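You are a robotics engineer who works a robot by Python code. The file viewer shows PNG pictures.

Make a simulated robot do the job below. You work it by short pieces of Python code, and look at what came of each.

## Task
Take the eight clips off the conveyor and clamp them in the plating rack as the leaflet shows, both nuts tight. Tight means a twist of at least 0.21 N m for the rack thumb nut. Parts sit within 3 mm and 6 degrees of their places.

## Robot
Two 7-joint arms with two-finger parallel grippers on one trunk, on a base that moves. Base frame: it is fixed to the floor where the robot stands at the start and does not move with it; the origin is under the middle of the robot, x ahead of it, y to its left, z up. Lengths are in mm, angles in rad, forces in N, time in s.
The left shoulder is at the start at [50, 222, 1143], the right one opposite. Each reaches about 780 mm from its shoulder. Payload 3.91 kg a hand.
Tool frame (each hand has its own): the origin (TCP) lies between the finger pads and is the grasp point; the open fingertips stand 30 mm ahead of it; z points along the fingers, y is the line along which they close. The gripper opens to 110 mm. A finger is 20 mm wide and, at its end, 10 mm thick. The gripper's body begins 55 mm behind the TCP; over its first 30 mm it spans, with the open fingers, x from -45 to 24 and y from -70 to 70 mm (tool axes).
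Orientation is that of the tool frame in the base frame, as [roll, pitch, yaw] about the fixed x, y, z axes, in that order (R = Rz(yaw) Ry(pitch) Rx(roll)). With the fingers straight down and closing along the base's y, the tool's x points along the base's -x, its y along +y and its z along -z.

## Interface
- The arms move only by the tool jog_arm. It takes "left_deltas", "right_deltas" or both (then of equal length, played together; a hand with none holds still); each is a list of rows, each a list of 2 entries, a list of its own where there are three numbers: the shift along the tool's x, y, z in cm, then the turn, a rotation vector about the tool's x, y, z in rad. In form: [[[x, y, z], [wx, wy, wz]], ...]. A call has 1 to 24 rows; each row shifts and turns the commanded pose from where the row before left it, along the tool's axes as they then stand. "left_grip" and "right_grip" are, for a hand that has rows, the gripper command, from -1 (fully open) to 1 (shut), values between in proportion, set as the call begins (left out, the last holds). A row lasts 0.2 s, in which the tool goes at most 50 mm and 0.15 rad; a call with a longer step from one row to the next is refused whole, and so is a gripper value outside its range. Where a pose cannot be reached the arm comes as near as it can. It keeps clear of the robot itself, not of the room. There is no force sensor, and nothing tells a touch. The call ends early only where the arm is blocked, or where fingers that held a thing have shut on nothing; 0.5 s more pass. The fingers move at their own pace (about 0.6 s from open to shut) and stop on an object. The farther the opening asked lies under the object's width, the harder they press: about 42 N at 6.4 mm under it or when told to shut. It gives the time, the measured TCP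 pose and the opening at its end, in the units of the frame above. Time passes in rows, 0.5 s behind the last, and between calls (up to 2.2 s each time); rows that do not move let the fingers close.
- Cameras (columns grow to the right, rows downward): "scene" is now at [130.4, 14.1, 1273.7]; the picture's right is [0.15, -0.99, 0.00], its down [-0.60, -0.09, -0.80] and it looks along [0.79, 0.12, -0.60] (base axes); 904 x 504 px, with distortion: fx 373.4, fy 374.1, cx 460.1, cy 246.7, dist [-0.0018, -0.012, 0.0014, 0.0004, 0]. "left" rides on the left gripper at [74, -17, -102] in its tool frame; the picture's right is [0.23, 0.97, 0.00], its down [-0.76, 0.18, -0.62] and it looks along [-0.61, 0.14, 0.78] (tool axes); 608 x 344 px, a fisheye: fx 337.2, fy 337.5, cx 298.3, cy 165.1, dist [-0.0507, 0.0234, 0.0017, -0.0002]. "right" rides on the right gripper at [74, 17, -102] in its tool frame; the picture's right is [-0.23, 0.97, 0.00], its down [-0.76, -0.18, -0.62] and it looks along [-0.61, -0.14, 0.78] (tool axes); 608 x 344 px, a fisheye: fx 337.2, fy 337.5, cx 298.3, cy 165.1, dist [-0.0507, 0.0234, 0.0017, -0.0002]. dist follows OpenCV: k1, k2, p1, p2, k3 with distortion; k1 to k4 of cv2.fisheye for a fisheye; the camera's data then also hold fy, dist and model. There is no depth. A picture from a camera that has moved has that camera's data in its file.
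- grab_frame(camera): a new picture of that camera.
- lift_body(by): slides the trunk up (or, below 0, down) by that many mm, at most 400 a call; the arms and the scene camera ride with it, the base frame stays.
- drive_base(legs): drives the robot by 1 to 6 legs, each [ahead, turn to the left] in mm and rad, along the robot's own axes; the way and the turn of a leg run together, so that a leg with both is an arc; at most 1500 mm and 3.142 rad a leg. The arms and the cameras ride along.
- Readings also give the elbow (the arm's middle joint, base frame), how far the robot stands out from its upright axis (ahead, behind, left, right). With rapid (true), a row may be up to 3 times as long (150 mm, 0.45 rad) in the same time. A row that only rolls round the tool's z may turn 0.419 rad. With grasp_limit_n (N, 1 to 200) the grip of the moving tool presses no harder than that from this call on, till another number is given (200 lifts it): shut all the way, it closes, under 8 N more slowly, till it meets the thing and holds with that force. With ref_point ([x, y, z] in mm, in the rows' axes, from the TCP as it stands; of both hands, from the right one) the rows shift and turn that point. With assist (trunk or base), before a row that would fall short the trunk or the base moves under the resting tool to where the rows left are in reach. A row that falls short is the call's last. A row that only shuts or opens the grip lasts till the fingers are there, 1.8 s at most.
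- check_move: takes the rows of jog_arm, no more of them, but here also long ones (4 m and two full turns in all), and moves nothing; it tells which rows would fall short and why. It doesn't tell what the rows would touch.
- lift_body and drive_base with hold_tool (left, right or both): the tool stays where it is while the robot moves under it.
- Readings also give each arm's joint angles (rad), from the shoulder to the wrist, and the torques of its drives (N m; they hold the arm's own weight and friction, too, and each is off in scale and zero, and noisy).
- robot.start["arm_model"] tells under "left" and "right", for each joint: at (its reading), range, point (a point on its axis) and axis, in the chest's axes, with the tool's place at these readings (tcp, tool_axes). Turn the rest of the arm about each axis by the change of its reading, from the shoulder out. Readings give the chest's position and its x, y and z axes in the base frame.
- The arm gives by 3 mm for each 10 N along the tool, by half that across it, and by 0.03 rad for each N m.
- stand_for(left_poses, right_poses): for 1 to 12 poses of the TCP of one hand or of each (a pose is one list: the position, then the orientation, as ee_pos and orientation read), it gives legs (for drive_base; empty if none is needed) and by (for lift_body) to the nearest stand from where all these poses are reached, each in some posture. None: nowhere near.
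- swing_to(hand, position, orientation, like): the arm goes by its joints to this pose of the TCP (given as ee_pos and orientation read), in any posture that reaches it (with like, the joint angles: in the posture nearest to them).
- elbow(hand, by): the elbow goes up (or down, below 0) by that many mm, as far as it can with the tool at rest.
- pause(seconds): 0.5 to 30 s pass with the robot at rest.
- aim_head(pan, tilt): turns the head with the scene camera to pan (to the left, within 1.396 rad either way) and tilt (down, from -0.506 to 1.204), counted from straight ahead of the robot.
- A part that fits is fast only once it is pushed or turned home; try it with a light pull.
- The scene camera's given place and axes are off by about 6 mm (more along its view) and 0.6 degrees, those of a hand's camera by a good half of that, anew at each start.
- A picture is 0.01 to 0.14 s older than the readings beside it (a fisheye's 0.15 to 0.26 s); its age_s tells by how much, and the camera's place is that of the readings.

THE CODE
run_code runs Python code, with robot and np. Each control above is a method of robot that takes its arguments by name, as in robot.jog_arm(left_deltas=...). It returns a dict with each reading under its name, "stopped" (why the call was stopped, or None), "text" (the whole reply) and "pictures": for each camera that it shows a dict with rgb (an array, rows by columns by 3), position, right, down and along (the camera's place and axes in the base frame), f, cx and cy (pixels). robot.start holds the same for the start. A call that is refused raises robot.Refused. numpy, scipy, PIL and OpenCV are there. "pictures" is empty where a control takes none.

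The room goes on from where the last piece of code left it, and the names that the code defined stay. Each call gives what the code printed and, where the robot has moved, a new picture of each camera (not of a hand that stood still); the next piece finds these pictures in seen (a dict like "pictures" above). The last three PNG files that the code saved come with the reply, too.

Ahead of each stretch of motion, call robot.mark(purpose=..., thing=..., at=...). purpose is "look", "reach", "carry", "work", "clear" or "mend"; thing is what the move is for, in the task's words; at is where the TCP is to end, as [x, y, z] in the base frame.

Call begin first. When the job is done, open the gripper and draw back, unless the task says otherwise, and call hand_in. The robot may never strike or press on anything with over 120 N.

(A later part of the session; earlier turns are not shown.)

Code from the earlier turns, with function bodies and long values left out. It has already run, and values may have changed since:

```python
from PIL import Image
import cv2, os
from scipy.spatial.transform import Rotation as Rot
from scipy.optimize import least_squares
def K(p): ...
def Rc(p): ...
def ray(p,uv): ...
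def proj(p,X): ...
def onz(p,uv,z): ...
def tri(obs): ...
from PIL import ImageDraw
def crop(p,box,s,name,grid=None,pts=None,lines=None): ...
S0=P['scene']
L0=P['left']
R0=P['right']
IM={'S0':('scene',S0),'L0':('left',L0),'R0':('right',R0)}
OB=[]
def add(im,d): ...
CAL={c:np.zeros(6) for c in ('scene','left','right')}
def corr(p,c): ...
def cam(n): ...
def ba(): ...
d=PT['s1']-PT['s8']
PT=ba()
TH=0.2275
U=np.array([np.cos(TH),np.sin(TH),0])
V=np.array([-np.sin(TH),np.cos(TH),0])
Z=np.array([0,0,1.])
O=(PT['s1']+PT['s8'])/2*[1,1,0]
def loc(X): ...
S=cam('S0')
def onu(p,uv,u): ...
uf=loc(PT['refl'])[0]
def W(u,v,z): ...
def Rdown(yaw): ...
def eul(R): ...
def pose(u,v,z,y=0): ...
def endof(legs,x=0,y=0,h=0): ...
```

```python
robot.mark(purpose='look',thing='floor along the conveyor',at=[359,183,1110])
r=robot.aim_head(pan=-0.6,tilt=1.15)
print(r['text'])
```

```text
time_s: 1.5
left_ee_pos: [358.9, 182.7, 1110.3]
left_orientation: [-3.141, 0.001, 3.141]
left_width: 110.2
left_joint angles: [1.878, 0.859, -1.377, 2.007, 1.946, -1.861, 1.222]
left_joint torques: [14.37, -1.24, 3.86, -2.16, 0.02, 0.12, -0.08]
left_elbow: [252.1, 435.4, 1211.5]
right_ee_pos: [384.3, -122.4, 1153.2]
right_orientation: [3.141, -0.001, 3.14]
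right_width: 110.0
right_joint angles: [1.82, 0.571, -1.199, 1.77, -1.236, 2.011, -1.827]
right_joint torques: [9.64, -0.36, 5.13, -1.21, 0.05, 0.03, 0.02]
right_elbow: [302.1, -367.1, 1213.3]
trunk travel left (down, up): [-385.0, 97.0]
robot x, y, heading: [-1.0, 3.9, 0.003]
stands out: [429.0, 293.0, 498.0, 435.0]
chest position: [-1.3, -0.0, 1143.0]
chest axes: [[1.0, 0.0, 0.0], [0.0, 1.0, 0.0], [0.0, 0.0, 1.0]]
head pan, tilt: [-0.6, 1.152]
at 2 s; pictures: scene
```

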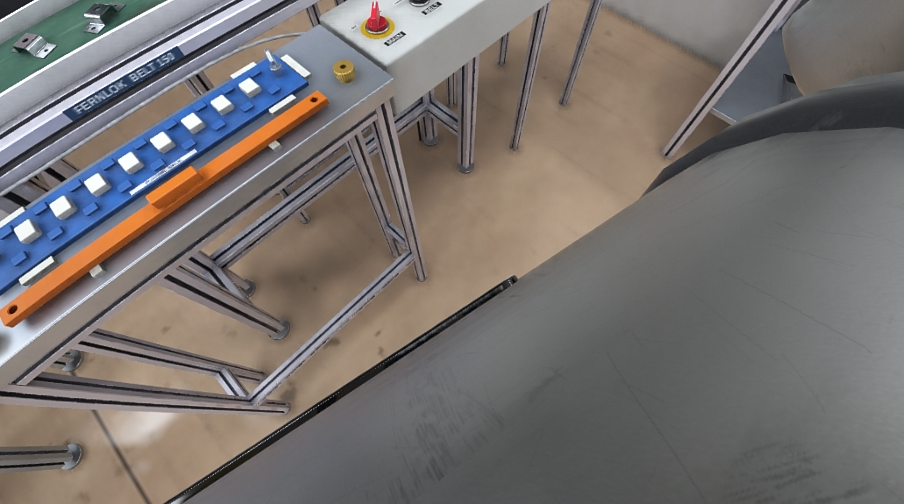

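```python
IM['S1']=('scene',seen['scene'])
S1=cam('S1')
print(loc(onz(S1,[(422,279),(287,408),(467,169),(514,148),(563,104),(668,155),(590,0),(720,60),(72,457)],0)))
print(loc(onz(S,[(206,430),(140,296),(743,465),(670,445)],0)))
print(loc(onz(S,[(649,329),(904,314),(609,259.5),(870,251)],860)))
AM=robot.start['arm_model']
def fk(h,q):
    m=AM[h];R=np.eye(3);t=np.zeros(3);pts=[];axs=[]
    for i in range(7):
        p=np.array(m['point'][i]);a=np.array(m['axis'][i]);a=a/np.linalg.norm(a)
        pts.append(R@p+t);axs.append(R@a)
        Ri=cv2.Rodrigues(a*(q[i]-m['at'][i]))[0]
        t=t+R@(p-Ri@p);R=R@Ri
    return R@np.array(m['tcp'])+t, R@np.array(m['tool_axes']).T, np.array(pts), np.array(axs)
q=np.array(AM['left']['at']);
for e in (0.035,0.2,0.3,0.5,0.8):
    q[3]=e;_,_,p,_=fk('left',q);print(e,np.linalg.norm(p[5]-p[1]))
import time
for u in (100,130,160,180):
    t=time.time();r=robot.stand_for(left_poses=[pose(u,222,930)],right_poses=[pose(u,-222,930)]);print(u,r['legs'],r['by'],r['legs'] and endof(r['legs']),time.time()-t)
for u in (280,300,320):
    t=time.time();r=robot.stand_for(left_poses=[pose(u,0,930)]);print(u,r['legs'],r['by'],r['legs'] and endof(r['legs']),time.time()-t)
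```

```text
[[ -109.03  -280.52     0.  ]
 [ -104.1    288.8      0.  ]
 [   91.11  -730.27     0.  ]
 [   20.94  -940.73     0.  ]
 [   18.33 -1276.18     0.  ]
 [ -462.34 -1349.02     0.  ]
 [  350.42 -1965.35     0.  ]
 [ -358.31 -2026.25     0.  ]
 [  250.53   814.19     0.  ]]
[[ 253.18  809.82    0.  ]
 [ 943.52 1436.61    0.  ]
 [  21.99 -968.26    0.  ]
 [ 102.16 -761.64    0.  ]]
[[-109.5  -305.89  860.  ]
 [-108.81 -724.31  860.  ]
 [  49.59 -309.97  860.  ]
 [  46.22 -821.62  860.  ]]
0.035 586.2667598171404
0.2 586.719869229113
0.3 585.0516594621696
0.5 577.3372853173918
0.8 554.9926766783025
100 [[150.0, 0.0], [0.0, 0.262]] 0.0 (array([-435.84,  -25.2 ]), 0.0345) 0.329240083694458
130 [[150.0, 0.0], [0.0, 0.262]] 0.0 (array([-435.84,  -25.2 ]), 0.0345) 0.37860941886901855
160 [[150.0, 0.0], [0.0, 0.262]] 0.0 (array([-435.84,  -25.2 ]), 0.0345) 0.46830248832702637
180 None None None 0.45580625534057617
280 [[150.0, 0.0], [0.0, -1.047]] 0.0 (array([-435.84,  -25.2 ]), -1.2745) 0.6168572902679443
300 [[150.0, 0.0], [0.0, -1.047]] 0.0 (array([-435.84,  -25.2 ]), -1.2745) 0.6122777462005615
320 [[150.0, 0.0], [0.0, -1.047]] 0.0 (array([-435.84,  -25.2 ]), -1.2745) 0.6116814613342285
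at 2 s; pictures: scene
```

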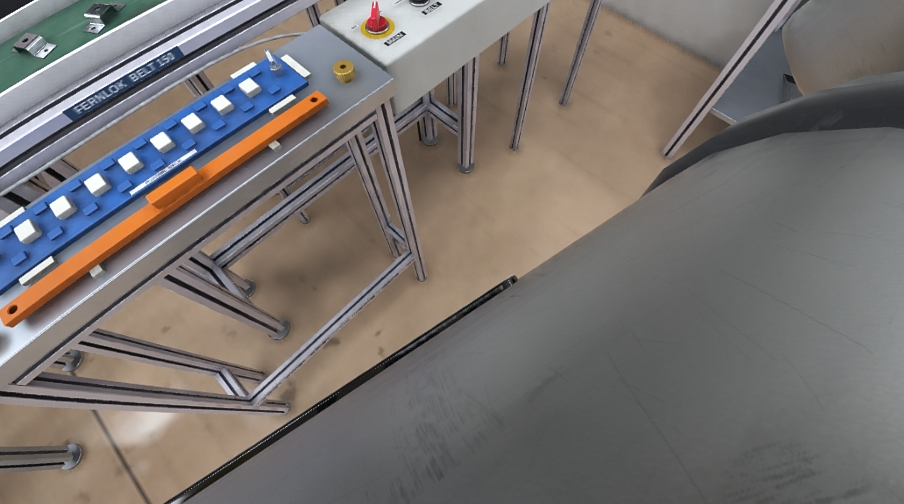

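```python
def ortho(p,u0,u1,v0,v1,z,s=6,name=None,grid=10,marks=None):
    # top view: +u up, +v left
    us=np.arange(u1,u0,-1/s);vs=np.arange(v1,v0,-1/s)
    uu,vv=np.meshgrid(us,vs,indexing='ij')
    X=O+uu[...,None]*U+vv[...,None]*V+z*Z
    uv=proj(p,X.reshape(-1,3)).reshape(len(us),len(vs),2).astype(np.float32)
    im=Image.fromarray(cv2.remap(p['rgb'],uv[...,0],uv[...,1],cv2.INTER_CUBIC))
    if grid:
        d=ImageDraw.Draw(im)
        for u in range(int(np.ceil(u0/grid))*grid,int(u1),grid):
            y=(u1-u)*s;d.line([0,y,8,y],fill='yellow');d.text((10,y-5),str(u),fill='yellow')
        for v in range(int(np.ceil(v0/grid))*grid,int(v1),grid):
            x=(v1-v)*s;d.line([x,0,x,8],fill='yellow');d.text((x-8,10),str(v),fill='yellow')
        for L in marks or []:
            d.line([((v1-v)*s,(u1-u)*s) for u,v in L],fill='red')
    if name: im.save(name)
    return im
crop(S1,(0,0,140,70),10,'a.png',10)
ortho(cam('L0'),-110,60,20,280,857.7,6,'b.png')
ortho(S,160,300,-760,160,906,1.8,'c.png',50)
```

```text
at 2 s; pictures: a.png, b.png, c.png
```

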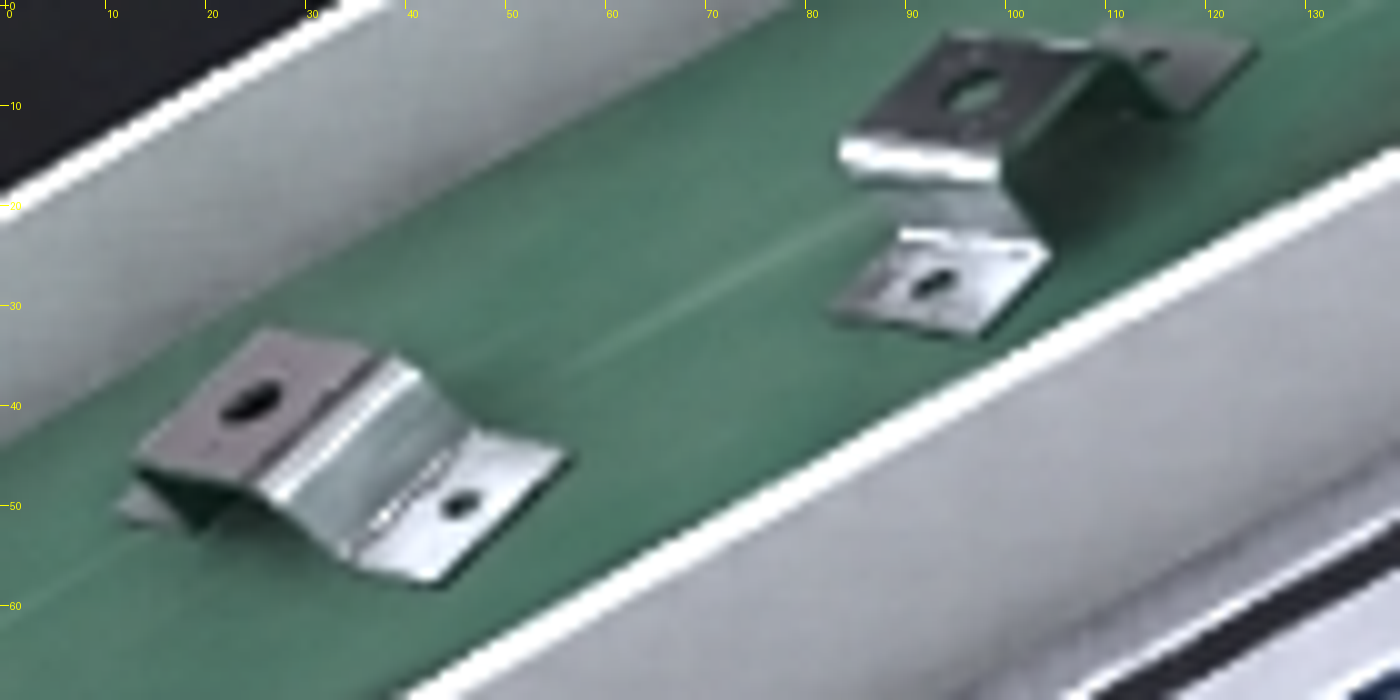

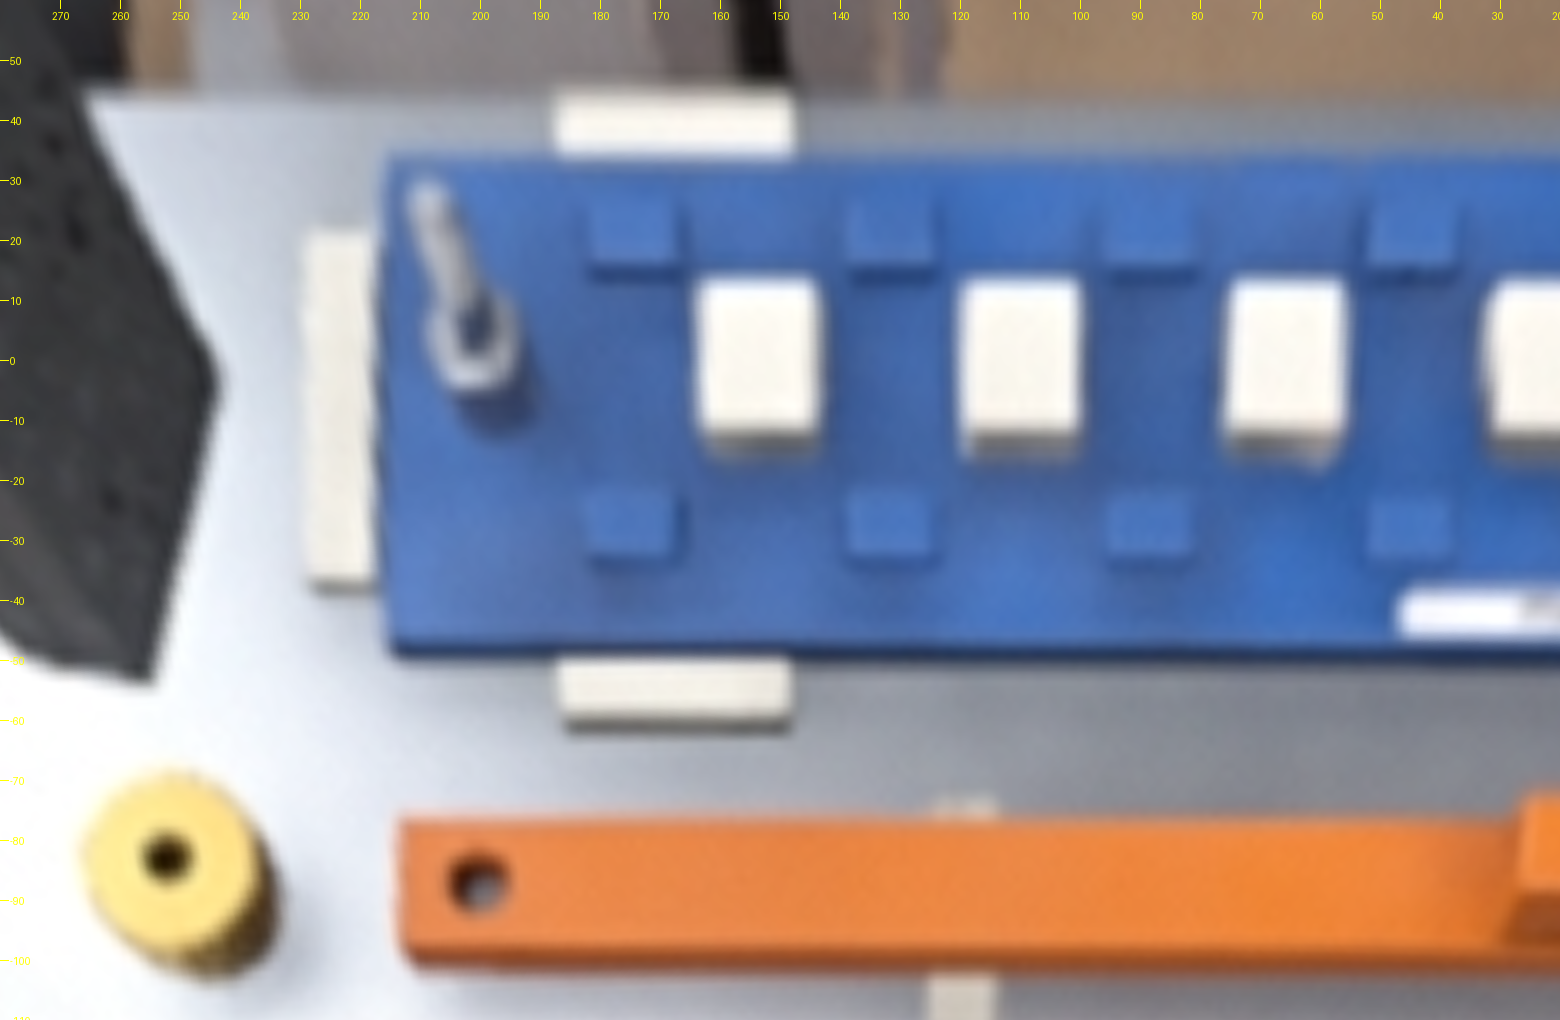

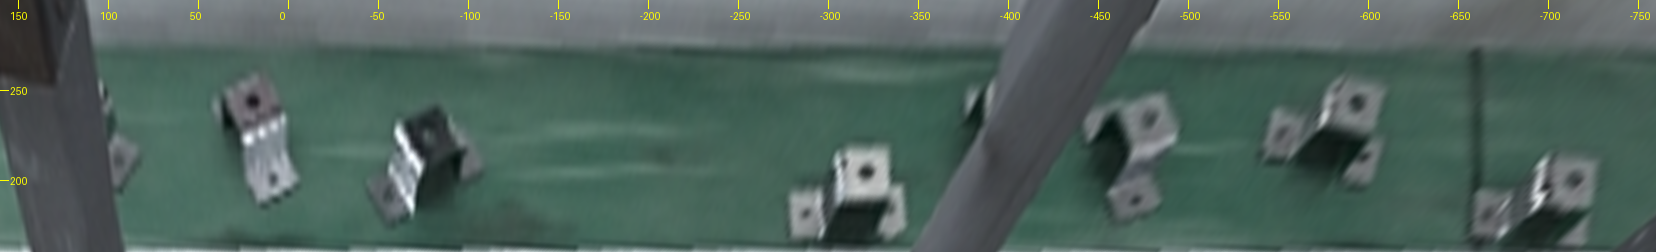

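```python
def ik(h,pos,R,q0=None,wr=0.02):
    m=AM[h];lo,hi=np.array(m['range']).T;mid=(lo+hi)/2;hr=(hi-lo)/2
    q0=np.array(m['at']) if q0 is None else np.array(q0)
    def f(q):
        p,Rq,_,_=fk(h,q)
        return np.r_[(p-pos)/10,cv2.Rodrigues(R.T@Rq)[0].ravel()*20,wr*((q-mid)/hr)**3]
    s=least_squares(f,np.clip(q0,lo+1e-3,hi-1e-3),bounds=(lo,hi),max_nfev=150)
    return s.x,np.linalg.norm(s.fun[:6])*10,np.min(np.minimum(s.x-lo,hi-s.x))
def tochest(st,u,v,z,y):
    su,sv,sh,sz=st;Rz=Rot.from_euler('z',-sh).as_matrix()
    return Rz@np.array([u-su,v-sv,z-sz]),Rdown(y-sh)
D=np.radians
CL={1:(249,118,D(55)),2:(245,19,D(20)),3:(226,-79,D(-55)),4:(205,-321,D(-88)),5:(256,-407,D(40)),6:(235,-479,D(25)),7:(244,-592,D(75)),8:(201,-714,D(77))}
SV={i:154-44*(i-1) for i in range(1,9)}
def ev(st,cl,sl,h='left',extra=[]):
    print(st)
    for n,t in [(f'c{i}',(CL[i][0],CL[i][1],928,CL[i][2])) for i in cl]+[(f's{i}',(0,SV[i],880,0)) for i in sl]+extra:
        q,e,mg=ik(h,*tochest(st,*t));print(' ',n,q,round(e,1),round(mg,2),fk(h,q)[2][3])
ev((-343,-597,-0.3,1143),[4,5,6,7,8],[4,8])
ev((-380,-560,-0.6,1143),[4,5,6,7,8],[4,8])
ev((-440,-60,-0.6,1143),[1,2,3],[1,4],extra=[('nutL',(-84,252,880,0)),('nutR',(-69,-266,880,0)),('bar',(-88,0,890,0)),('stR',(0,-200,900,0)),('stL',(0,200,900,0))])
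```

```text
(-343, -597, -0.3, 1143)
  c4 [ 1.41  1.25 -1.45  1.57  1.52 -1.54 -0.91] 0.0 0.47 [162.68 497.96 -15.72]
  c5 [ 1.42  0.93 -1.42  1.33  1.48 -1.58  1.39] 0.0 0.43 [241.9  449.12 -25.85]
  c6 [ 1.43  0.82 -1.43  1.41  1.47 -1.59  1.32] 0.0 0.42 [266.07 425.87 -28.64]
  c7 [ 1.49  0.48 -1.51  1.16  1.49 -1.56  2.28] 0.0 0.44 [322.01 342.74 -21.6 ]
  c8 [ 1.5   0.16 -1.54  1.    1.5  -1.55  2.48] 0.0 0.45 [346.46 249.36 -19.02]
  s4 [ 1.17  1.98 -1.67  1.33  1.86 -1.16 -0.42] 0.0 0.59 [-43.   503.18  37.29]
  s8 [ 1.34  2.07 -1.7   2.03  1.52 -1.22  0.26] 0.0 0.49 [-72.61 492.9   25.97]
(-380, -560, -0.6, 1143)
  c4 [ 1.59  1.6  -1.67  1.65  1.56 -1.49 -0.89] 0.0 0.52 [ 60.24 520.33  -1.83]
  c5 [ 1.44  1.29 -1.49  1.42  1.54 -1.52  1.43] 0.0 0.48 [150.6  502.81 -11.2 ]
  c6 [ 1.43  1.17 -1.46  1.5   1.52 -1.55  1.37] 0.0 0.46 [182.98 488.69 -16.94]
  c7 [ 1.42  0.83 -1.4   1.27  1.45 -1.6   2.34] 0.0 0.41 [263.25 428.62 -29.99]
  c8 [ 1.48  0.51 -1.48  1.12  1.48 -1.57  2.55] 0.0 0.43 [318.8  349.36 -23.82]
  s4 [ 1.41  2.32 -1.85  1.35  1.78 -1.21 -0.43] 0.0 0.24 [-137.62  452.74   25.25]
  s8 [ 1.63  2.47 -1.84  2.05  1.42 -1.39  0.21] 0.0 0.1 [-169.39  423.56  -17.64]
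(-440, -60, -0.6, 1143)
  c1 [ 1.45  1.17 -1.48  1.08  1.54 -1.53  1.46] 0.0 0.47 [183.5  488.61 -13.87]
  c2 [ 1.44  0.98 -1.43  1.07  1.49 -1.56  1.04] 0.0 0.44 [232.05 457.54 -21.48]
  c3 [ 1.42  0.76 -1.38  1.03  1.43 -1.6  -0.11] 0.0 0.41 [276.72 413.8  -29.55]
  s1 [ 1.32  1.87 -1.66  2.25  1.42 -1.27  0.99] 0.0 0.26 [-18.34 512.15  15.67]
  s4 [ 1.12  1.41 -1.37  2.24  1.36 -1.42  1.43] 0.0 0.28 [111.07 513.07 -25.48]
  nutL [ 1.14  2.35 -1.73  2.37  1.44 -1.02  0.64] 0.0 0.14 [-127.74  448.43   78.84]
  nutR [ 1.43  0.37 -1.63  1.68  1.42 -1.47  1.92] 0.0 0.53 [331.37 311.76 -42.4 ]
  bar [ 0.7   1.29 -0.96  2.51  1.26 -1.61  1.75] 1.2 0.0 [122.57 503.36 -68.33]
  stR [ 1.44  0.64 -1.58  1.75  1.45 -1.51  1.72] 0.0 0.5 [299.22 382.93 -32.29]
  stL [ 1.35  2.02 -1.63  2.22  1.49 -1.31  0.8 ] 0.0 0.3 [-59.79 498.56  23.61]
at 2 s; pictures: none, as the robot has not moved
```

```python
robot.mark(purpose='look',thing='way along the conveyor',at=[359,183,1110])
r=robot.aim_head(pan=-1.3,tilt=0.5)
```

```text
at 3 s; pictures: scene
```

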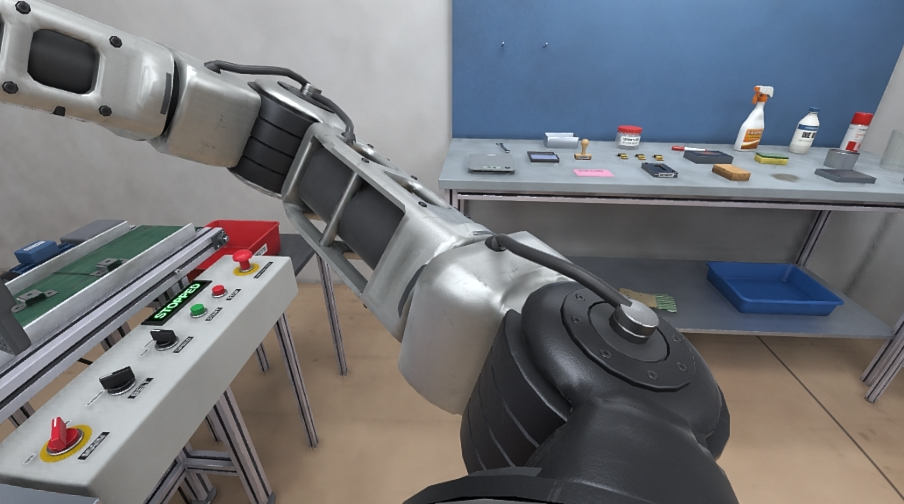

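```python
legs=[[0,-1.40+TH],[422,0],[242*1.1,1.1]]
print(endof(legs))
def rob2w(st,p): 
    c,s=np.cos(st[2]),np.sin(st[2]);return W(st[0]+c*p[0]-s*p[1],st[1]+s*p[0]+c*p[1],p[2])
fl=lambda a:[float(x) for x in a]
robot.mark(purpose='reach',thing='clips at the far end of the conveyor',at=fl(rob2w((-343,-597,-0.3),(359,183,1110))))
robot.aim_head(pan=0.7,tilt=0.62)
r=robot.drive_base(legs=legs)
print(r['text'])
x,y,h=r['robot x, y, heading'];print(loc([x,y,0]),h-TH)
```

```text
(array([-343.28, -597.29]), -0.2999999999999998)
time_s: 13.6
left_ee_pos: [739.8, -361.7, 1110.3]
left_orientation: [-3.14, -0.001, 3.09]
left_width: 110.2
left_joint angles: [1.876, 0.859, -1.377, 2.005, 1.944, -1.862, 1.222]
left_joint torques: [13.94, -1.96, 3.8, -2.53, -0.06, 0.13, -0.03]
left_elbow: [644.7, -103.2, 1211.2]
right_ee_pos: [749.3, -669.7, 1153.2]
right_orientation: [-3.14, 0.0, 3.089]
right_width: 110.0
right_joint angles: [1.82, 0.571, -1.199, 1.768, -1.236, 2.012, -1.829]
right_joint torques: [9.86, -0.03, 5.35, -0.96, 0.04, -0.01, 0.0]
right_elbow: [653.5, -907.8, 1212.7]
trunk travel left (down, up): [-385.0, 97.0]
robot x, y, heading: [373.5, -521.8, -0.053]
stands out: [430.0, 293.0, 498.0, 435.0]
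chest position: [372.2, -526.2, 1142.8]
chest axes: [[0.9987, -0.0516, 0.0001], [0.0516, 0.9987, 0.0001], [-0.0001, -0.0001, 1.0]]
head pan, tilt: [0.7, 0.62]
[-335.78 -583.96    0.  ] -0.2805
at 14 s; pictures: scene, right, left
```

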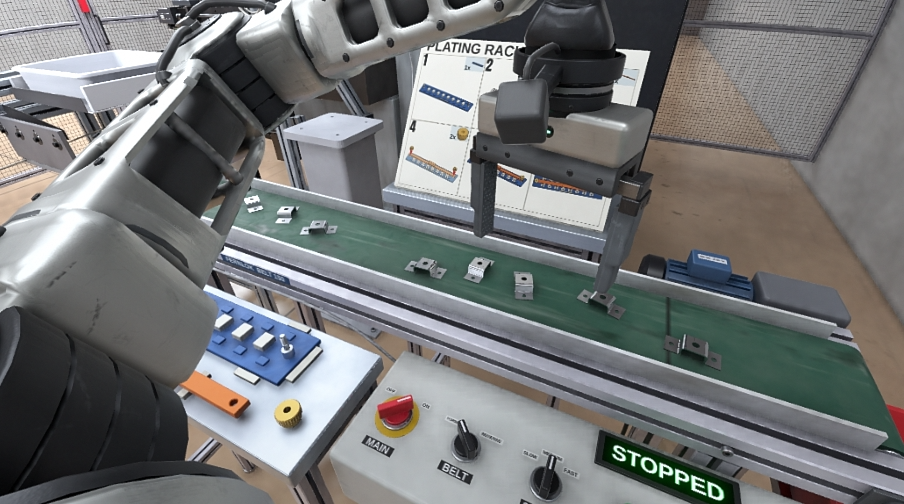

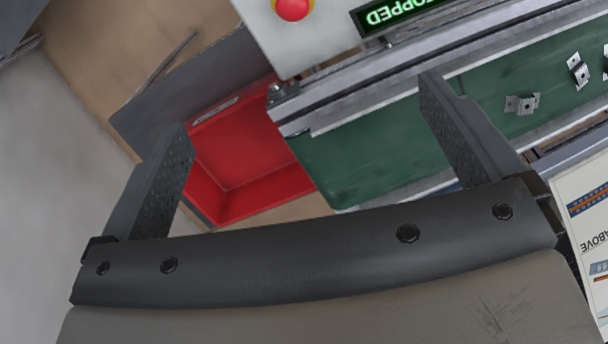

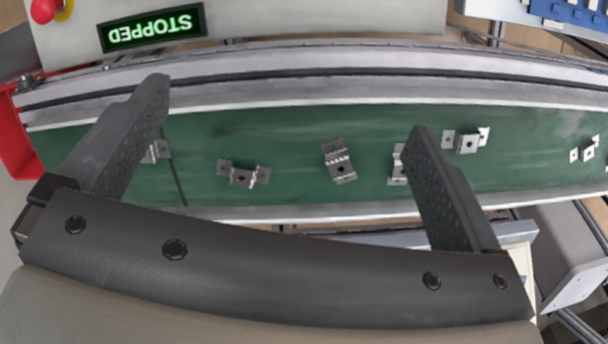

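```python
ST=r
IM['S2']=('scene',seen['scene']);IM['L2']=('left',seen['left']);IM['R2']=('right',seen['right'])
def stack(ims,name,horiz=False):
    if horiz:
        o=Image.new('RGB',(sum(i.width for i in ims),max(i.height for i in ims)));x=0
        for i in ims:o.paste(i,(x,0));x+=i.width
    else:
        o=Image.new('RGB',(max(i.width for i in ims),sum(i.height for i in ims)));y=0
        for i in ims:o.paste(i,(0,y));y+=i.height
    if name:o.save(name)
    return o
stack([crop(seen['scene'],(395,245,555,305),9,None,10),crop(seen['scene'],(570,280,730,372),9,None,10)],'a.png')
stack([crop(seen['left'],(205,130,365,195),9,None,10),crop(seen['left'],(375,120,535,190),9,None,10)],'b.png')
stack([stack([crop(seen['right'],(495,45,608,125),7,None,10),crop(seen['right'],(550,160,608,260),5.6,None).rotate(180)],None,True),crop(seen['scene'],(480,160,620,210),8,None),crop(seen['scene'],(235,190,345,242),8,None,10)],'c.png')
```

```text
at 14 s; pictures: a.png, b.png, c.png
```

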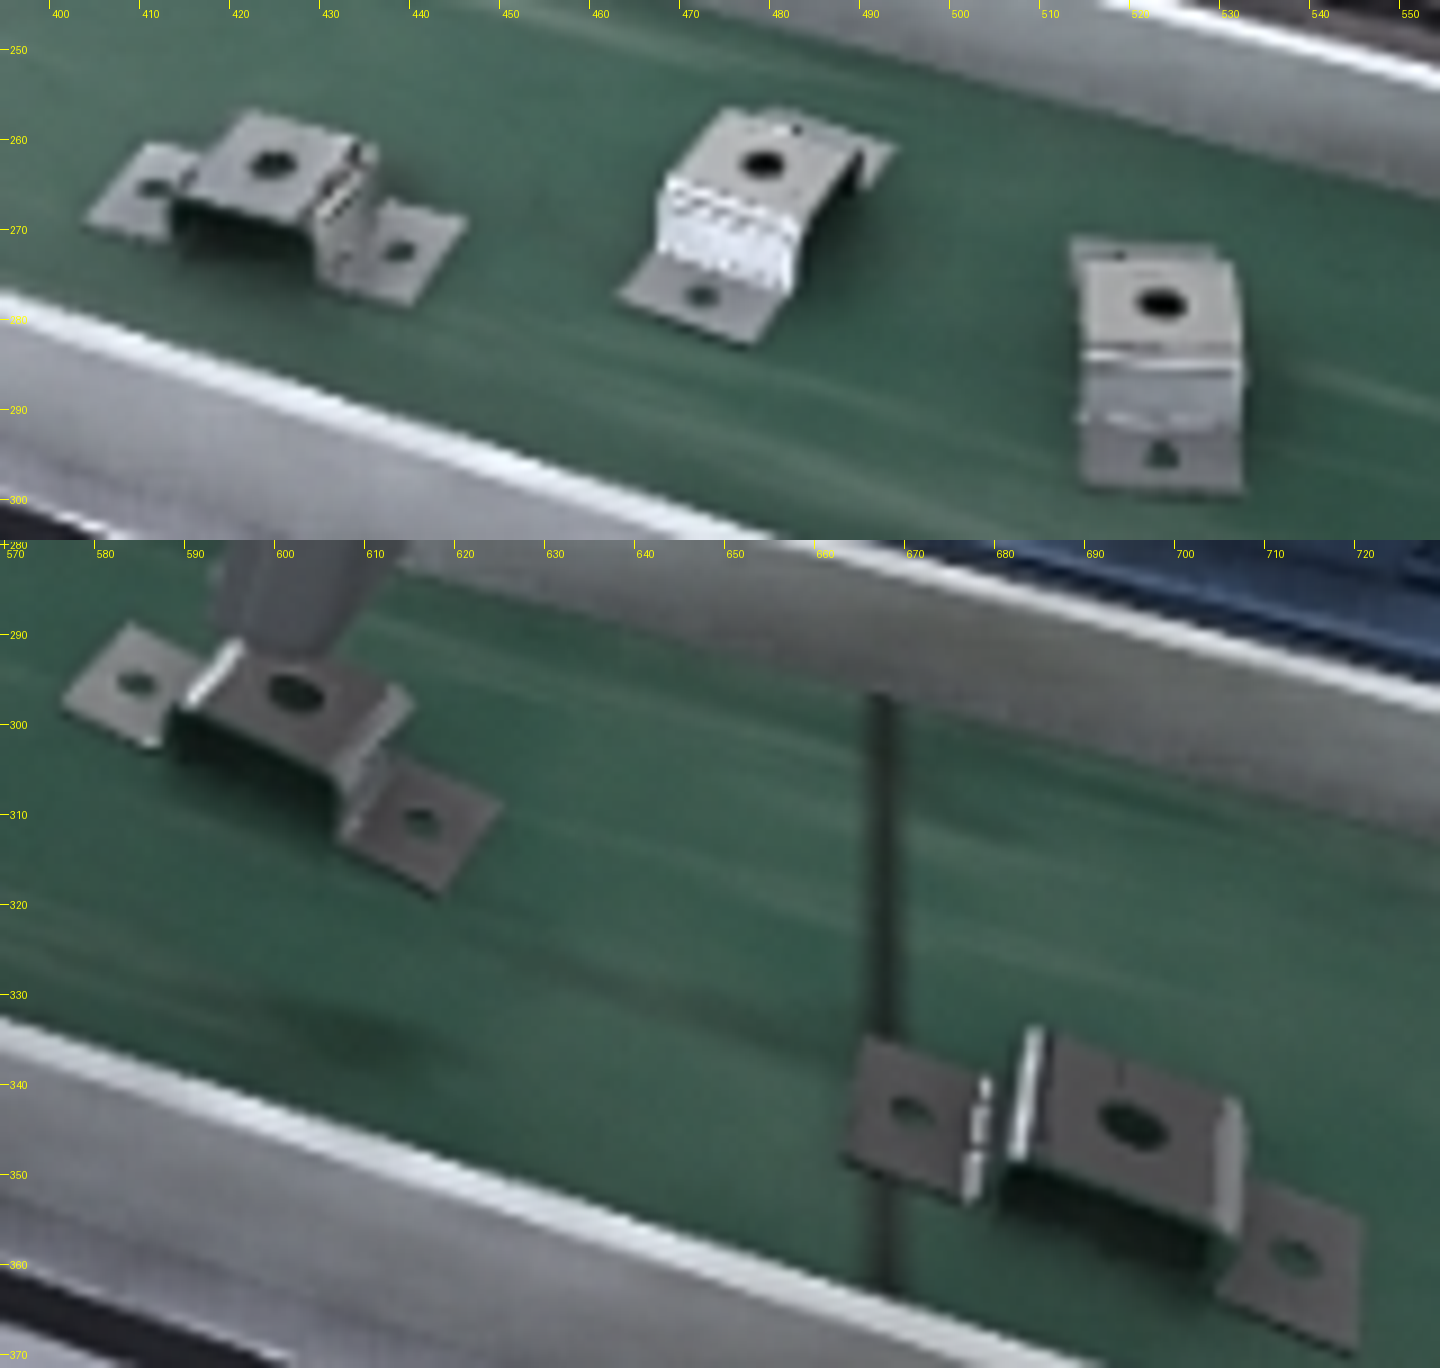

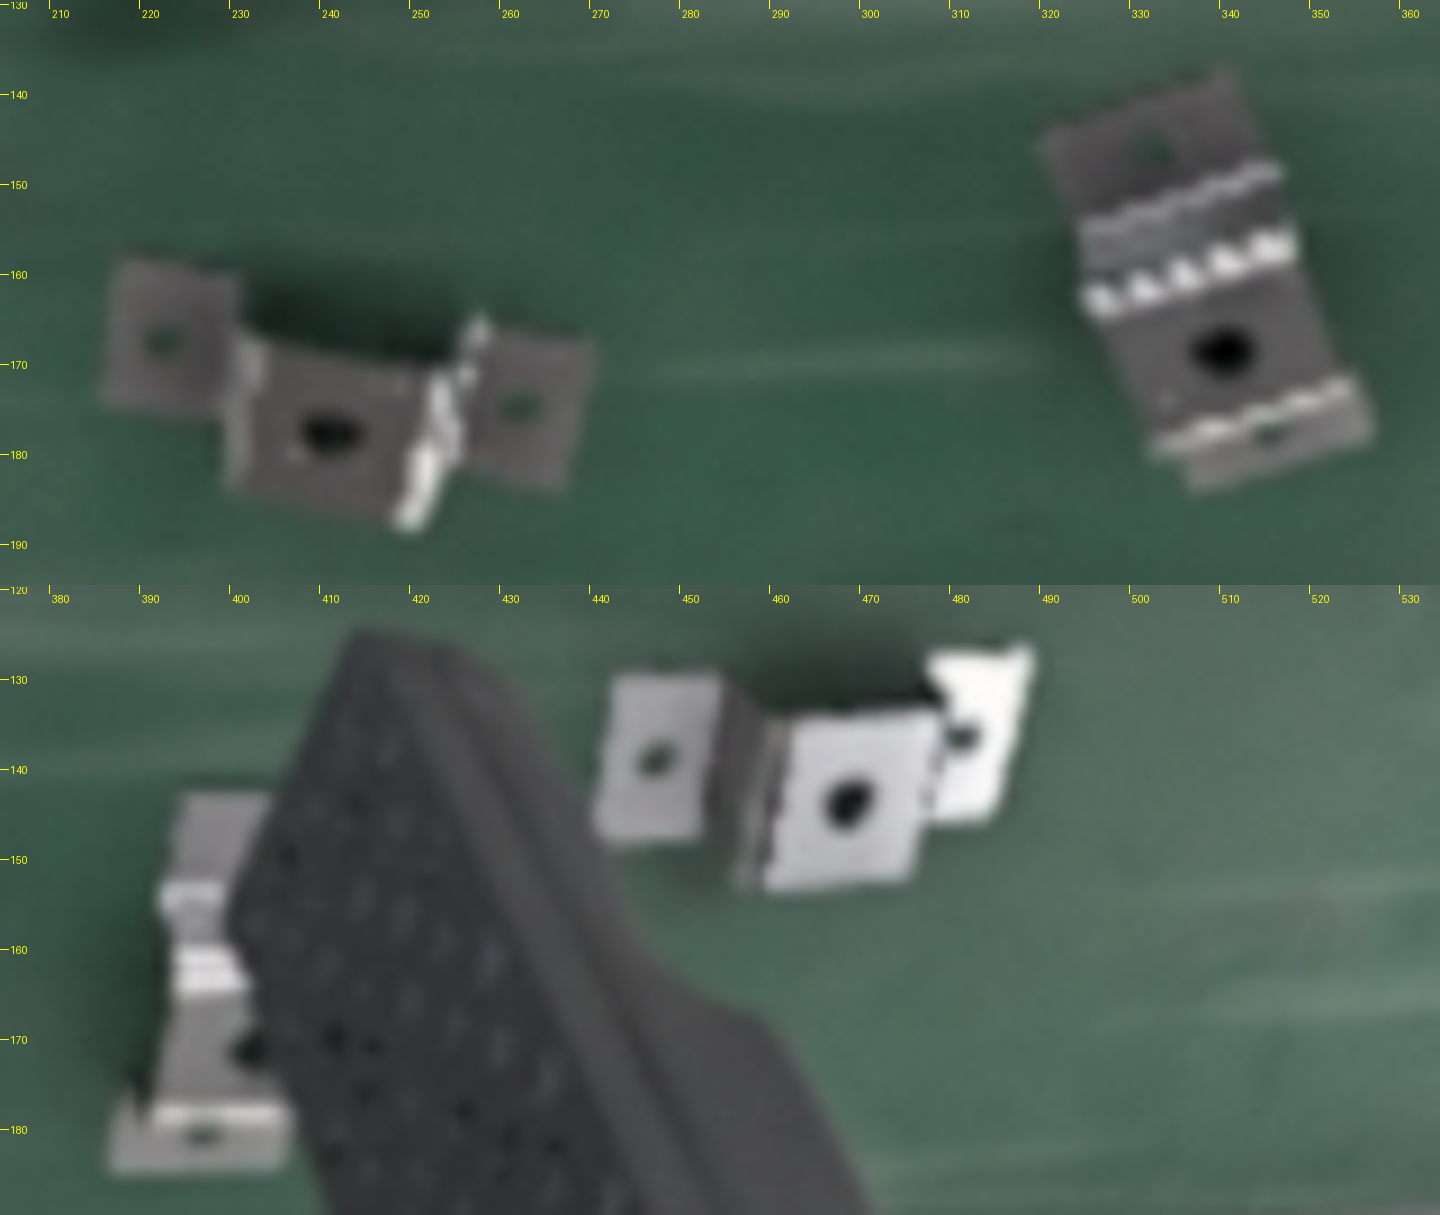

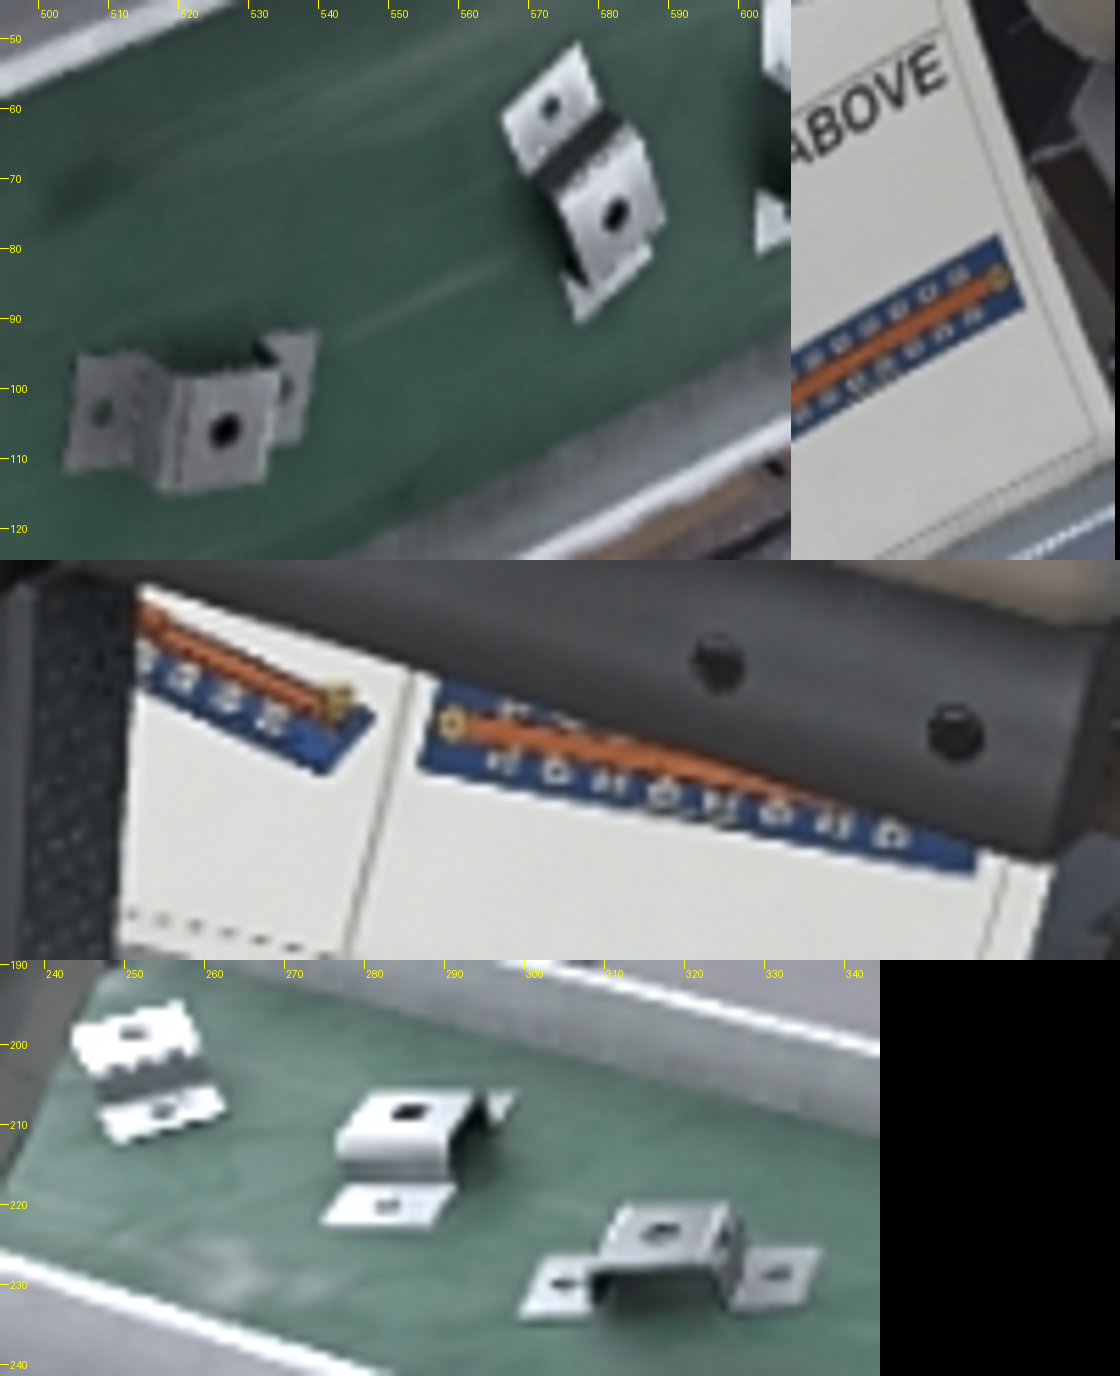

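```python
add('S2',dict(c4t=(424.9,262.7),c4a=(411.6,265.4),c4b=(438.9,272.4),c5t=(479.3,262.6),c5n=(472.5,277.3),c6t=(523.6,278.3),c6n=(523.6,295.2),c7t=(602.4,296.4),c7a=(584.7,295.5),c7b=(616.5,310.8),c8t=(695.4,344.6),c1n=(254.9,208.5),c2t=(285.6,208.5),c2n=(283,220.1),c3t=(317.1,223.4),c3n=(305,229.9)))
add('L2',dict(c7t=(241.3,177.7),c7b=(222.7,167.4),c7a=(262.3,174.8),c6t=(340.3,168.6),c6n=(332.7,146.2),c4t=(468.8,143.7),c4b=(447.4,138.9),c4a=(481.3,136.4)))
add('R2',dict(c7t=(526.8,106.1),c7b=(509.1,103.2),c6t=(582.5,75.1),c6n=(573.2,59.8)))
add('S0',dict(c4t=(590.4,193.9),c4a=(578,200.1),c6t=(657.5,185.4),c6n=(664.7,195.9),c7t=(706,182.4),c7a=(692.7,186.5),c8t=(771.9,190.6),c2t=(423,188.8),c2n=(428.2,199),c3t=(470.8,192),c3n=(461.3,200.6),c1n=(385.1,197.3)))
add('S1',dict(c2t=(24.6,39.9),c2n=(45.5,49.9),c3t=(96.9,8.5),c3n=(92.9,27.8)))
from scipy import ndimage as ndi
def dark(p,uv,r=6,ch=0,fr=.5):
    u,v=int(round(uv[0])),int(round(uv[1]));a=p['rgb'][v-r:v+r+1,u-r:u+r+1,ch].astype(np.float32)
    a=cv2.resize(a,None,fx=8,fy=8,interpolation=cv2.INTER_CUBIC);n=a.shape[0]
    yy,xx=np.mgrid[:n,:n];rr=np.hypot(yy-n/2,xx-n/2)/8
    i=np.argmin(np.where(rr<r*.6,a,999));lo=a.flat[i];hi=np.median(a[(rr>r*.75)&(rr<r)])
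    lab,_=ndi.label(a<lo+(hi-lo)*fr);m=lab==lab.flat[i]
    return np.array([(xx[m].mean()+.5)/8-.5+u-r,(yy[m].mean()+.5)/8-.5+v-r])
for n in ('S1','S2'):
    for k in ('nutR','hR')+(('hL',) if n=='S1' else ()):
        g=proj(cam(n),PT[k])[0];uv=dark(IM[n][1],g,7);uv=dark(IM[n][1],uv,7);print(n,k,g,uv);add(n,{k:uv})
STAND={'S0':0,'L0':0,'R0':0,'S1':0,'S2':1,'L2':1,'R2':1}
DI={};DS={0:np.zeros(3)}
def shift(p,s):
    q=dict(p);Rz=Rot.from_euler('z',s[2]).as_matrix()
    q['position']=O+Rz@(p['position']-O)+[s[0],s[1],0]
    for k in('right','down','along'):q[k]=Rz@p[k]
    return q
def cam(n): return shift(corr(IM[n][1],CAL[IM[n][0]]+DI.get(n,0)),DS.get(STAND[n],np.zeros(3)))
def ba(so=5,extra=None):
    from collections import Counter
    cnt=Counter(o[1] for o in OB);names=sorted(k for k in cnt if cnt[k]>1);ix={k:i for i,k in enumerate(names)}
    X0=np.array([PT[n] if n in PT else tri([(cam(i),uv) for i,k,uv in OB if k==n])[0] for n in names])
    cs=['scene','left','right'];ims=sorted({o[0] for o in OB});sts=sorted({STAND[i] for i in ims}-{0})
    by={n:(np.array([ix[k] for i,k,uv in OB if i==n and k in ix]),np.array([uv for i,k,uv in OB if i==n and k in ix])) for n in ims}
    def un(x):
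        c={k:x[6*i:6*i+6] for i,k in enumerate(cs)};o=18
        d={k:x[o+6*i:o+6*i+6] for i,k in enumerate(ims)};o+=6*len(ims)
        s={k:x[o+3*i:o+3*i+3] for i,k in enumerate(sts)};o+=3*len(sts);s[0]=np.zeros(3)
        return c,d,s,x[o:].reshape(-1,3)
    def res(x):
        c,d,s,X=un(x);r=[]
        for n in ims:
            k,p=IM[n];cc=shift(corr(p,c[k]+d[n]),s[STAND[n]])
            r.append(((proj(cc,X[by[n][0]])-by[n][1])/0.25).ravel())
        for k in cs:
            f=1 if k=='scene' else .55
            r+=[c[k][:3]/(4*f),c[k][3:]/(0.007*f)]
        for n in ims: r+=[d[n][:3]/.5,d[n][3:]/.001]
        for k in sts: r+=[s[k]/[so,so,so*.001]]
        if extra: r+=[extra(dict(zip(names,X)))]
        return np.concatenate(r)
    x0=np.concatenate([CAL[k] for k in cs]+[DI.get(n,np.zeros(6)) for n in ims]+[DS.get(k,np.zeros(3)) for k in sts]+[X0.ravel()])
    sol=least_squares(res,x0,x_scale='jac');c,d,s,X=un(sol.x)
    CAL.update(c);DI.update(d);DS.update(s)
    for k in cs:print(k,CAL[k][:3],CAL[k][3:]*57.3)
    for n in ims:print(n,d[n][:3],d[n][3:]*1000,'rms',np.sqrt(np.mean((proj(cam(n),X[by[n][0]])-by[n][1])**2)).round(2))
    print({k:v*[1,1,1000] for k,v in s.items()})
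    return dict(zip(names,X))
PT=ba()
for k,v in PT.items():print(k,loc(v))
```

```text
S1 nutR [342.01  64.16] [342.46  66.23]
S1 hR [312.68  97.49] [313.52  99.41]
S1 hL [ 12.22 308.01] [ 12.48 309.28]
S2 nutR [282.98 410.76] [286.6  409.35]
S2 hR [228.88 403.28] [232.94 401.97]
scene [-2.77 -0.48  1.11] [ 0.69  0.15 -0.52]
left [ 0.64 -1.15  2.6 ] [0.03 0.14 0.16]
right [-0.6   1.06 -3.08] [-0.11  0.31 -0.05]
L0 [ 0.04  0.03 -0.21] [-0.16  0.14 -0.03] rms 0.1
L2 [-0.01 -0.09  0.35] [0.19 0.03 0.22] rms 0.12
R0 [ 0.01  0.1  -0.12] [-0.19  0.31  0.17] rms 0.17
R2 [-0.04 -0.05 -0.04] [ 0.06  0.05 -0.22] rms 0.09
S0 [-0.14  0.07  0.25] [-0.14  0.49 -0.64] rms 0.14
S1 [ 0.16 -0.22 -0.25] [ 0.86 -0.32  0.53] rms 0.09
S2 [-0.06  0.14  0.02] [-0.48 -0.12 -0.07] rms 0.11
{1: array([-1.25,  0.59,  1.28]), 0: array([0., 0., 0.])}
bolt [ 88.64 161.18 872.54]
c1n [221.71  96.96 903.38]
c2n [211.54  10.05 902.78]
c2t [232.81  20.8  915.19]
c3n [201.39 -55.08 903.32]
c3t [214.14 -75.78 915.23]
c4a [ 190.96 -290.14  903.75]
c4b [ 193.29 -338.5   904.47]
c4t [ 192.87 -313.88  915.85]
c6n [ 199.27 -475.7   903.77]
c6t [ 221.72 -467.75  916.29]
c7a [ 236.02 -558.14  904.48]
c7b [ 222.74 -604.14  904.18]
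c7t [ 230.3  -581.07  915.97]
c8t [ 187.35 -697.48  916.85]
cL [-41.69 219.3  850.43]
cR [ -39.37 -218.12  846.86]
cab [106.29 274.6  905.12]
hL [-87.46 201.18 859.6 ]
hR [ -87.29 -197.89  858.66]
lab [ 89.81  40.98 879.52]
nutL [-83.32 253.05 859.52]
nutR [ -67.02 -265.29  859.39]
refl [294.51 269.4  911.32]
s1 [  0.75 155.32 859.02]
s2 [  0.96 111.46 858.64]
s3 [  1.14  67.61 858.45]
s4 [  1.11  23.61 858.3 ]
s5 [  1.19 -20.36 858.16]
s6 [  1.91 -64.42 857.5 ]
s7 [   2.18 -108.69  857.59]
s8 [   2.05 -152.79  857.91]
tL [  2.09 201.78 887.1 ]
tR [   2.19 -198.83  884.89]
at 14 s; pictures: none, as the robot has not moved
```

```python
def planar(X):
    r=[]
    for grp,sg in (([f's{i}' for i in range(1,9)],.1),([k for k in X if k[0]=='c' and k[-1]=='t'],.1),([k for k in X if k[0]=='c' and k[1].isdigit() and k[-1]!='t'],.1),(['hL','hR'],.1),(['nutL','nutR'],.1)):
        z=np.array([X[k][2] for k in grp]);r+=list((z-z.mean())/sg)
    r+=[(np.linalg.norm(X['s1']-X['s8'])-308)/.3,(np.linalg.norm(X['hL']-X['hR'])-400)/.5]
    return np.array(r)
PT=ba(extra=planar)
for k in PT:
    if k[0] in 'shnt' or k[-1]=='t':print(k,loc(PT[k]))
ZF=PT['c7a'][2];ZT=PT['c7t'][2];print(ZF,ZT)
S2=cam('S2')
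def wrap(a): return (a+np.pi/2)%np.pi-np.pi/2
def cpose(p,t,a,b=None):
    T=loc(onz(p,[t],ZT))[0];A=loc(onz(p,[a],ZF))[0];B=T if b is None else loc(onz(p,[b],ZF))[0]
    d=B-A;return T[0],T[1],wrap(np.arctan2(d[1],d[0]))
CL={8:cpose(S2,(695.4,344.6),(670.9,342.8),(713.5,359.2)),7:cpose(S2,(602.4,296.4),(584.7,295.5),(616.5,310.8)),6:cpose(S2,(523.6,278.3),(523.6,295.2)),5:cpose(S2,(479.3,262.6),(472.5,277.3)),
4:cpose(S2,(424.9,262.7),(411.6,265.4),(438.9,272.4)),3:cpose(S2,(317.1,223.4),(305,229.9),(331.6,228.6)),2:cpose(S2,(285.6,208.5),(283,220.1)),1:cpose(S2,(251.1,198.6),(254.9,208.5))}
for k,v in CL.items():print(k,np.array(v)*[1,1,57.3])
print(loc(onz(S2,[(576,297.2),(583.8,288.3),(625.7,309),(618.3,319)],ZF)))
def RR(e): return Rot.from_euler('xyz',e).as_matrix()
def cur(h='left'): return np.array(ST[h+'_ee_pos']),RR(ST[h+'_orientation'])
def yawof(R): return np.arctan2(-R[1,0],-R[0,0])-TH
def rows_from(poses):
    out=[]
    for (p0,R0_),(p1,R1) in zip(poses[:-1],poses[1:]):
        out.append([fl(R0_.T@(p1-p0)/10),fl(Rot.from_matrix(R0_.T@R1).as_rotvec())])
    return out
def path(p0,R0_,way,R1,vmax=42,wmax=.14,blend=30,rs=(0,1),nmin=2):
    pts=[np.array(p0,float)]+[np.array(w,float) for w in way];dense=[pts[0]]
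    for a,b,c in zip(pts[:-2],pts[1:-1],pts[2:]):
        la,lc=np.linalg.norm(a-b),np.linalg.norm(c-b)
        A=b+(a-b)/la*min(blend,la*.5);C=b+(c-b)/lc*min(blend,lc*.5)
        dense+=[(1-t)**2*A+2*t*(1-t)*b+t*t*C for t in np.linspace(0,1,15)]
    dense=np.array(dense+[pts[-1]]);s=np.r_[0,np.cumsum(np.linalg.norm(np.diff(dense,axis=0),axis=1)+1e-9)]
    rv=Rot.from_matrix(R0_.T@R1).as_rotvec()
    for n in range(nmin,60):
        t=(np.arange(n)+.5)/n;w=np.minimum(1,np.minimum(t,1-t)/.25);f=np.r_[0,np.cumsum(w)]/w.sum()
        g=np.clip((f-rs[0])/(rs[1]-rs[0]),0,1)
        if np.diff(f).max()*s[-1]<=vmax and np.diff(g).max()*np.linalg.norm(rv)<=wmax:break
    P_=np.array([np.interp(f*s[-1],s,dense[:,i]) for i in range(3)]).T
    return [(P_[i],R0_@Rot.from_rotvec(rv*g[i]).as_matrix()) for i in range(n+1)]
G=lambda w:float(1-w/55)
CMD={'left':cur('left'),'right':cur('right')}
def status(h='left'):
    p,R=cur(h);print(h,'t',ST['time_s'],'loc',loc(p),'yaw',round(yawof(R)*57.296,2),'tilt',(np.array([R[:,2]@U,R[:,2]@V])*57.3),'w',ST[h+'_width'],'err',loc(p)-loc(CMD[h][0]),'stopped',ST['stopped']);print('   q',ST[h+'_joint angles'],'tq',ST[h+'_joint torques'],'chest',ST['chest position'])
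def play(ps,h='left',w=None,**kw):
    global ST
    rows=rows_from(ps)
    for i in range(0,len(rows),24):
        a={h+'_deltas':rows[i:i+24]}
        if w is not None:a[h+'_grip']=G(w)
        ST=robot.jog_arm(**a,**kw)
        if ST['stopped']:print(ST['text']);CMD[h]=cur(h);raise RuntimeError('stopped')
    CMD[h]=ps[-1];status(h)
def go(way,yaw=None,h='left',w=None,lim=None,**kw):
    p0,R0_=CMD[h];R1=R0_ if yaw is None else Rdown(TH+yaw)
    play(path(p0,R0_,[W(*x) for x in way],R1,**kw),h,w,**({} if lim is None else dict(grasp_limit_n=lim)))
ps=path(*CMD['left'],[W(*CL[8][:2],985)],Rdown(TH+CL[8][2]));print(len(ps))
print(robot.check_move(left_deltas=rows_from(ps))['text'])
for n,r_ in (('L0',robot.start),('L2',ST)):
    R=RR(r_['left_orientation']);print(R.T@(IM[n][1]['position']-r_['left_ee_pos']));print((R.T@Rc(IM[n][1])).round(4).tolist())
```

```text
scene [-2.11 -0.5   1.18] [ 0.71  0.08 -0.49]
left [ 0.98 -0.77  2.55] [0.03 0.12 0.19]
right [-0.56  0.83 -2.94] [-0.14  0.31  0.01]
L0 [ 0.04  0.08 -0.32] [-0.2   0.07  0.12] rms 0.11
L2 [ 0.01 -0.12  0.46] [0.23 0.07 0.11] rms 0.13
R0 [ 0.03  0.09 -0.11] [-0.23  0.34  0.25] rms 0.18
R2 [-0.06 -0.05 -0.04] [ 0.07  0.03 -0.24] rms 0.1
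S0 [-0.04  0.03  0.2 ] [-0.11  0.47 -0.46] rms 0.15
S1 [ 0.08 -0.13 -0.13] [ 0.82 -0.35  0.23] rms 0.09
S2 [-0.07  0.09 -0.05] [-0.46 -0.09  0.05] rms 0.11
{1: array([-1.34,  0.38,  1.34]), 0: array([0., 0., 0.])}
bolt [ 89.31 161.33 872.58]
c2t [232.62  20.85 915.85]
c3t [213.95 -75.74 915.84]
c4t [ 193.24 -313.75  915.85]
c6t [ 222.4  -467.66  915.86]
c7t [ 230.7  -581.09  915.84]
c8t [ 188.51 -697.91  915.86]
hL [-86.46 201.82 858.92]
hR [ -87.27 -197.85  858.91]
nutL [-82.73 253.4  859.5 ]
nutR [ -66.94 -265.24  859.51]
s1 [  1.76 155.58 858.47]
s2 [  1.65 111.63 858.46]
s3 [  1.64  67.7  858.46]
s4 [  1.46  23.66 858.46]
s5 [  1.37 -20.29 858.46]
s6 [  1.5  -64.13 858.45]
s7 [   1.78 -108.65  858.45]
s8 [   1.87 -152.57  858.46]
tL [  2.82 202.07 887.  ]
tR [   2.28 -198.77  885.06]
903.7610722481892 915.8363378005107
8 [ 188.39 -697.87   82.42]
7 [ 230.96 -581.31   73.54]
6 [ 222.39 -467.67   19.37]
5 [ 230.37 -392.31   -2.3 ]
4 [ 193.53 -313.86  -86.97]
3 [214.71 -75.1  -59.64]
2 [232.5   20.64  27.24]
1 [233.9  117.18  57.98]
[[ 227.68 -546.95  903.76]
 [ 252.77 -554.13  903.76]
 [ 232.58 -615.58  903.76]
 [ 207.62 -607.86  903.76]]
18
every row is in reach
[  73.59  -16.3  -101.06]
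[[0.2285, -0.762, -0.6059], [0.9735, 0.1783, 0.143], [-0.0009, -0.6226, 0.7826]]
[  74.07  -16.3  -101.  ]
[[0.2288, -0.7605, -0.6077], [0.9735, 0.1784, 0.1432], [-0.0005, -0.6244, 0.7811]]
at 14 s; pictures: scene
```

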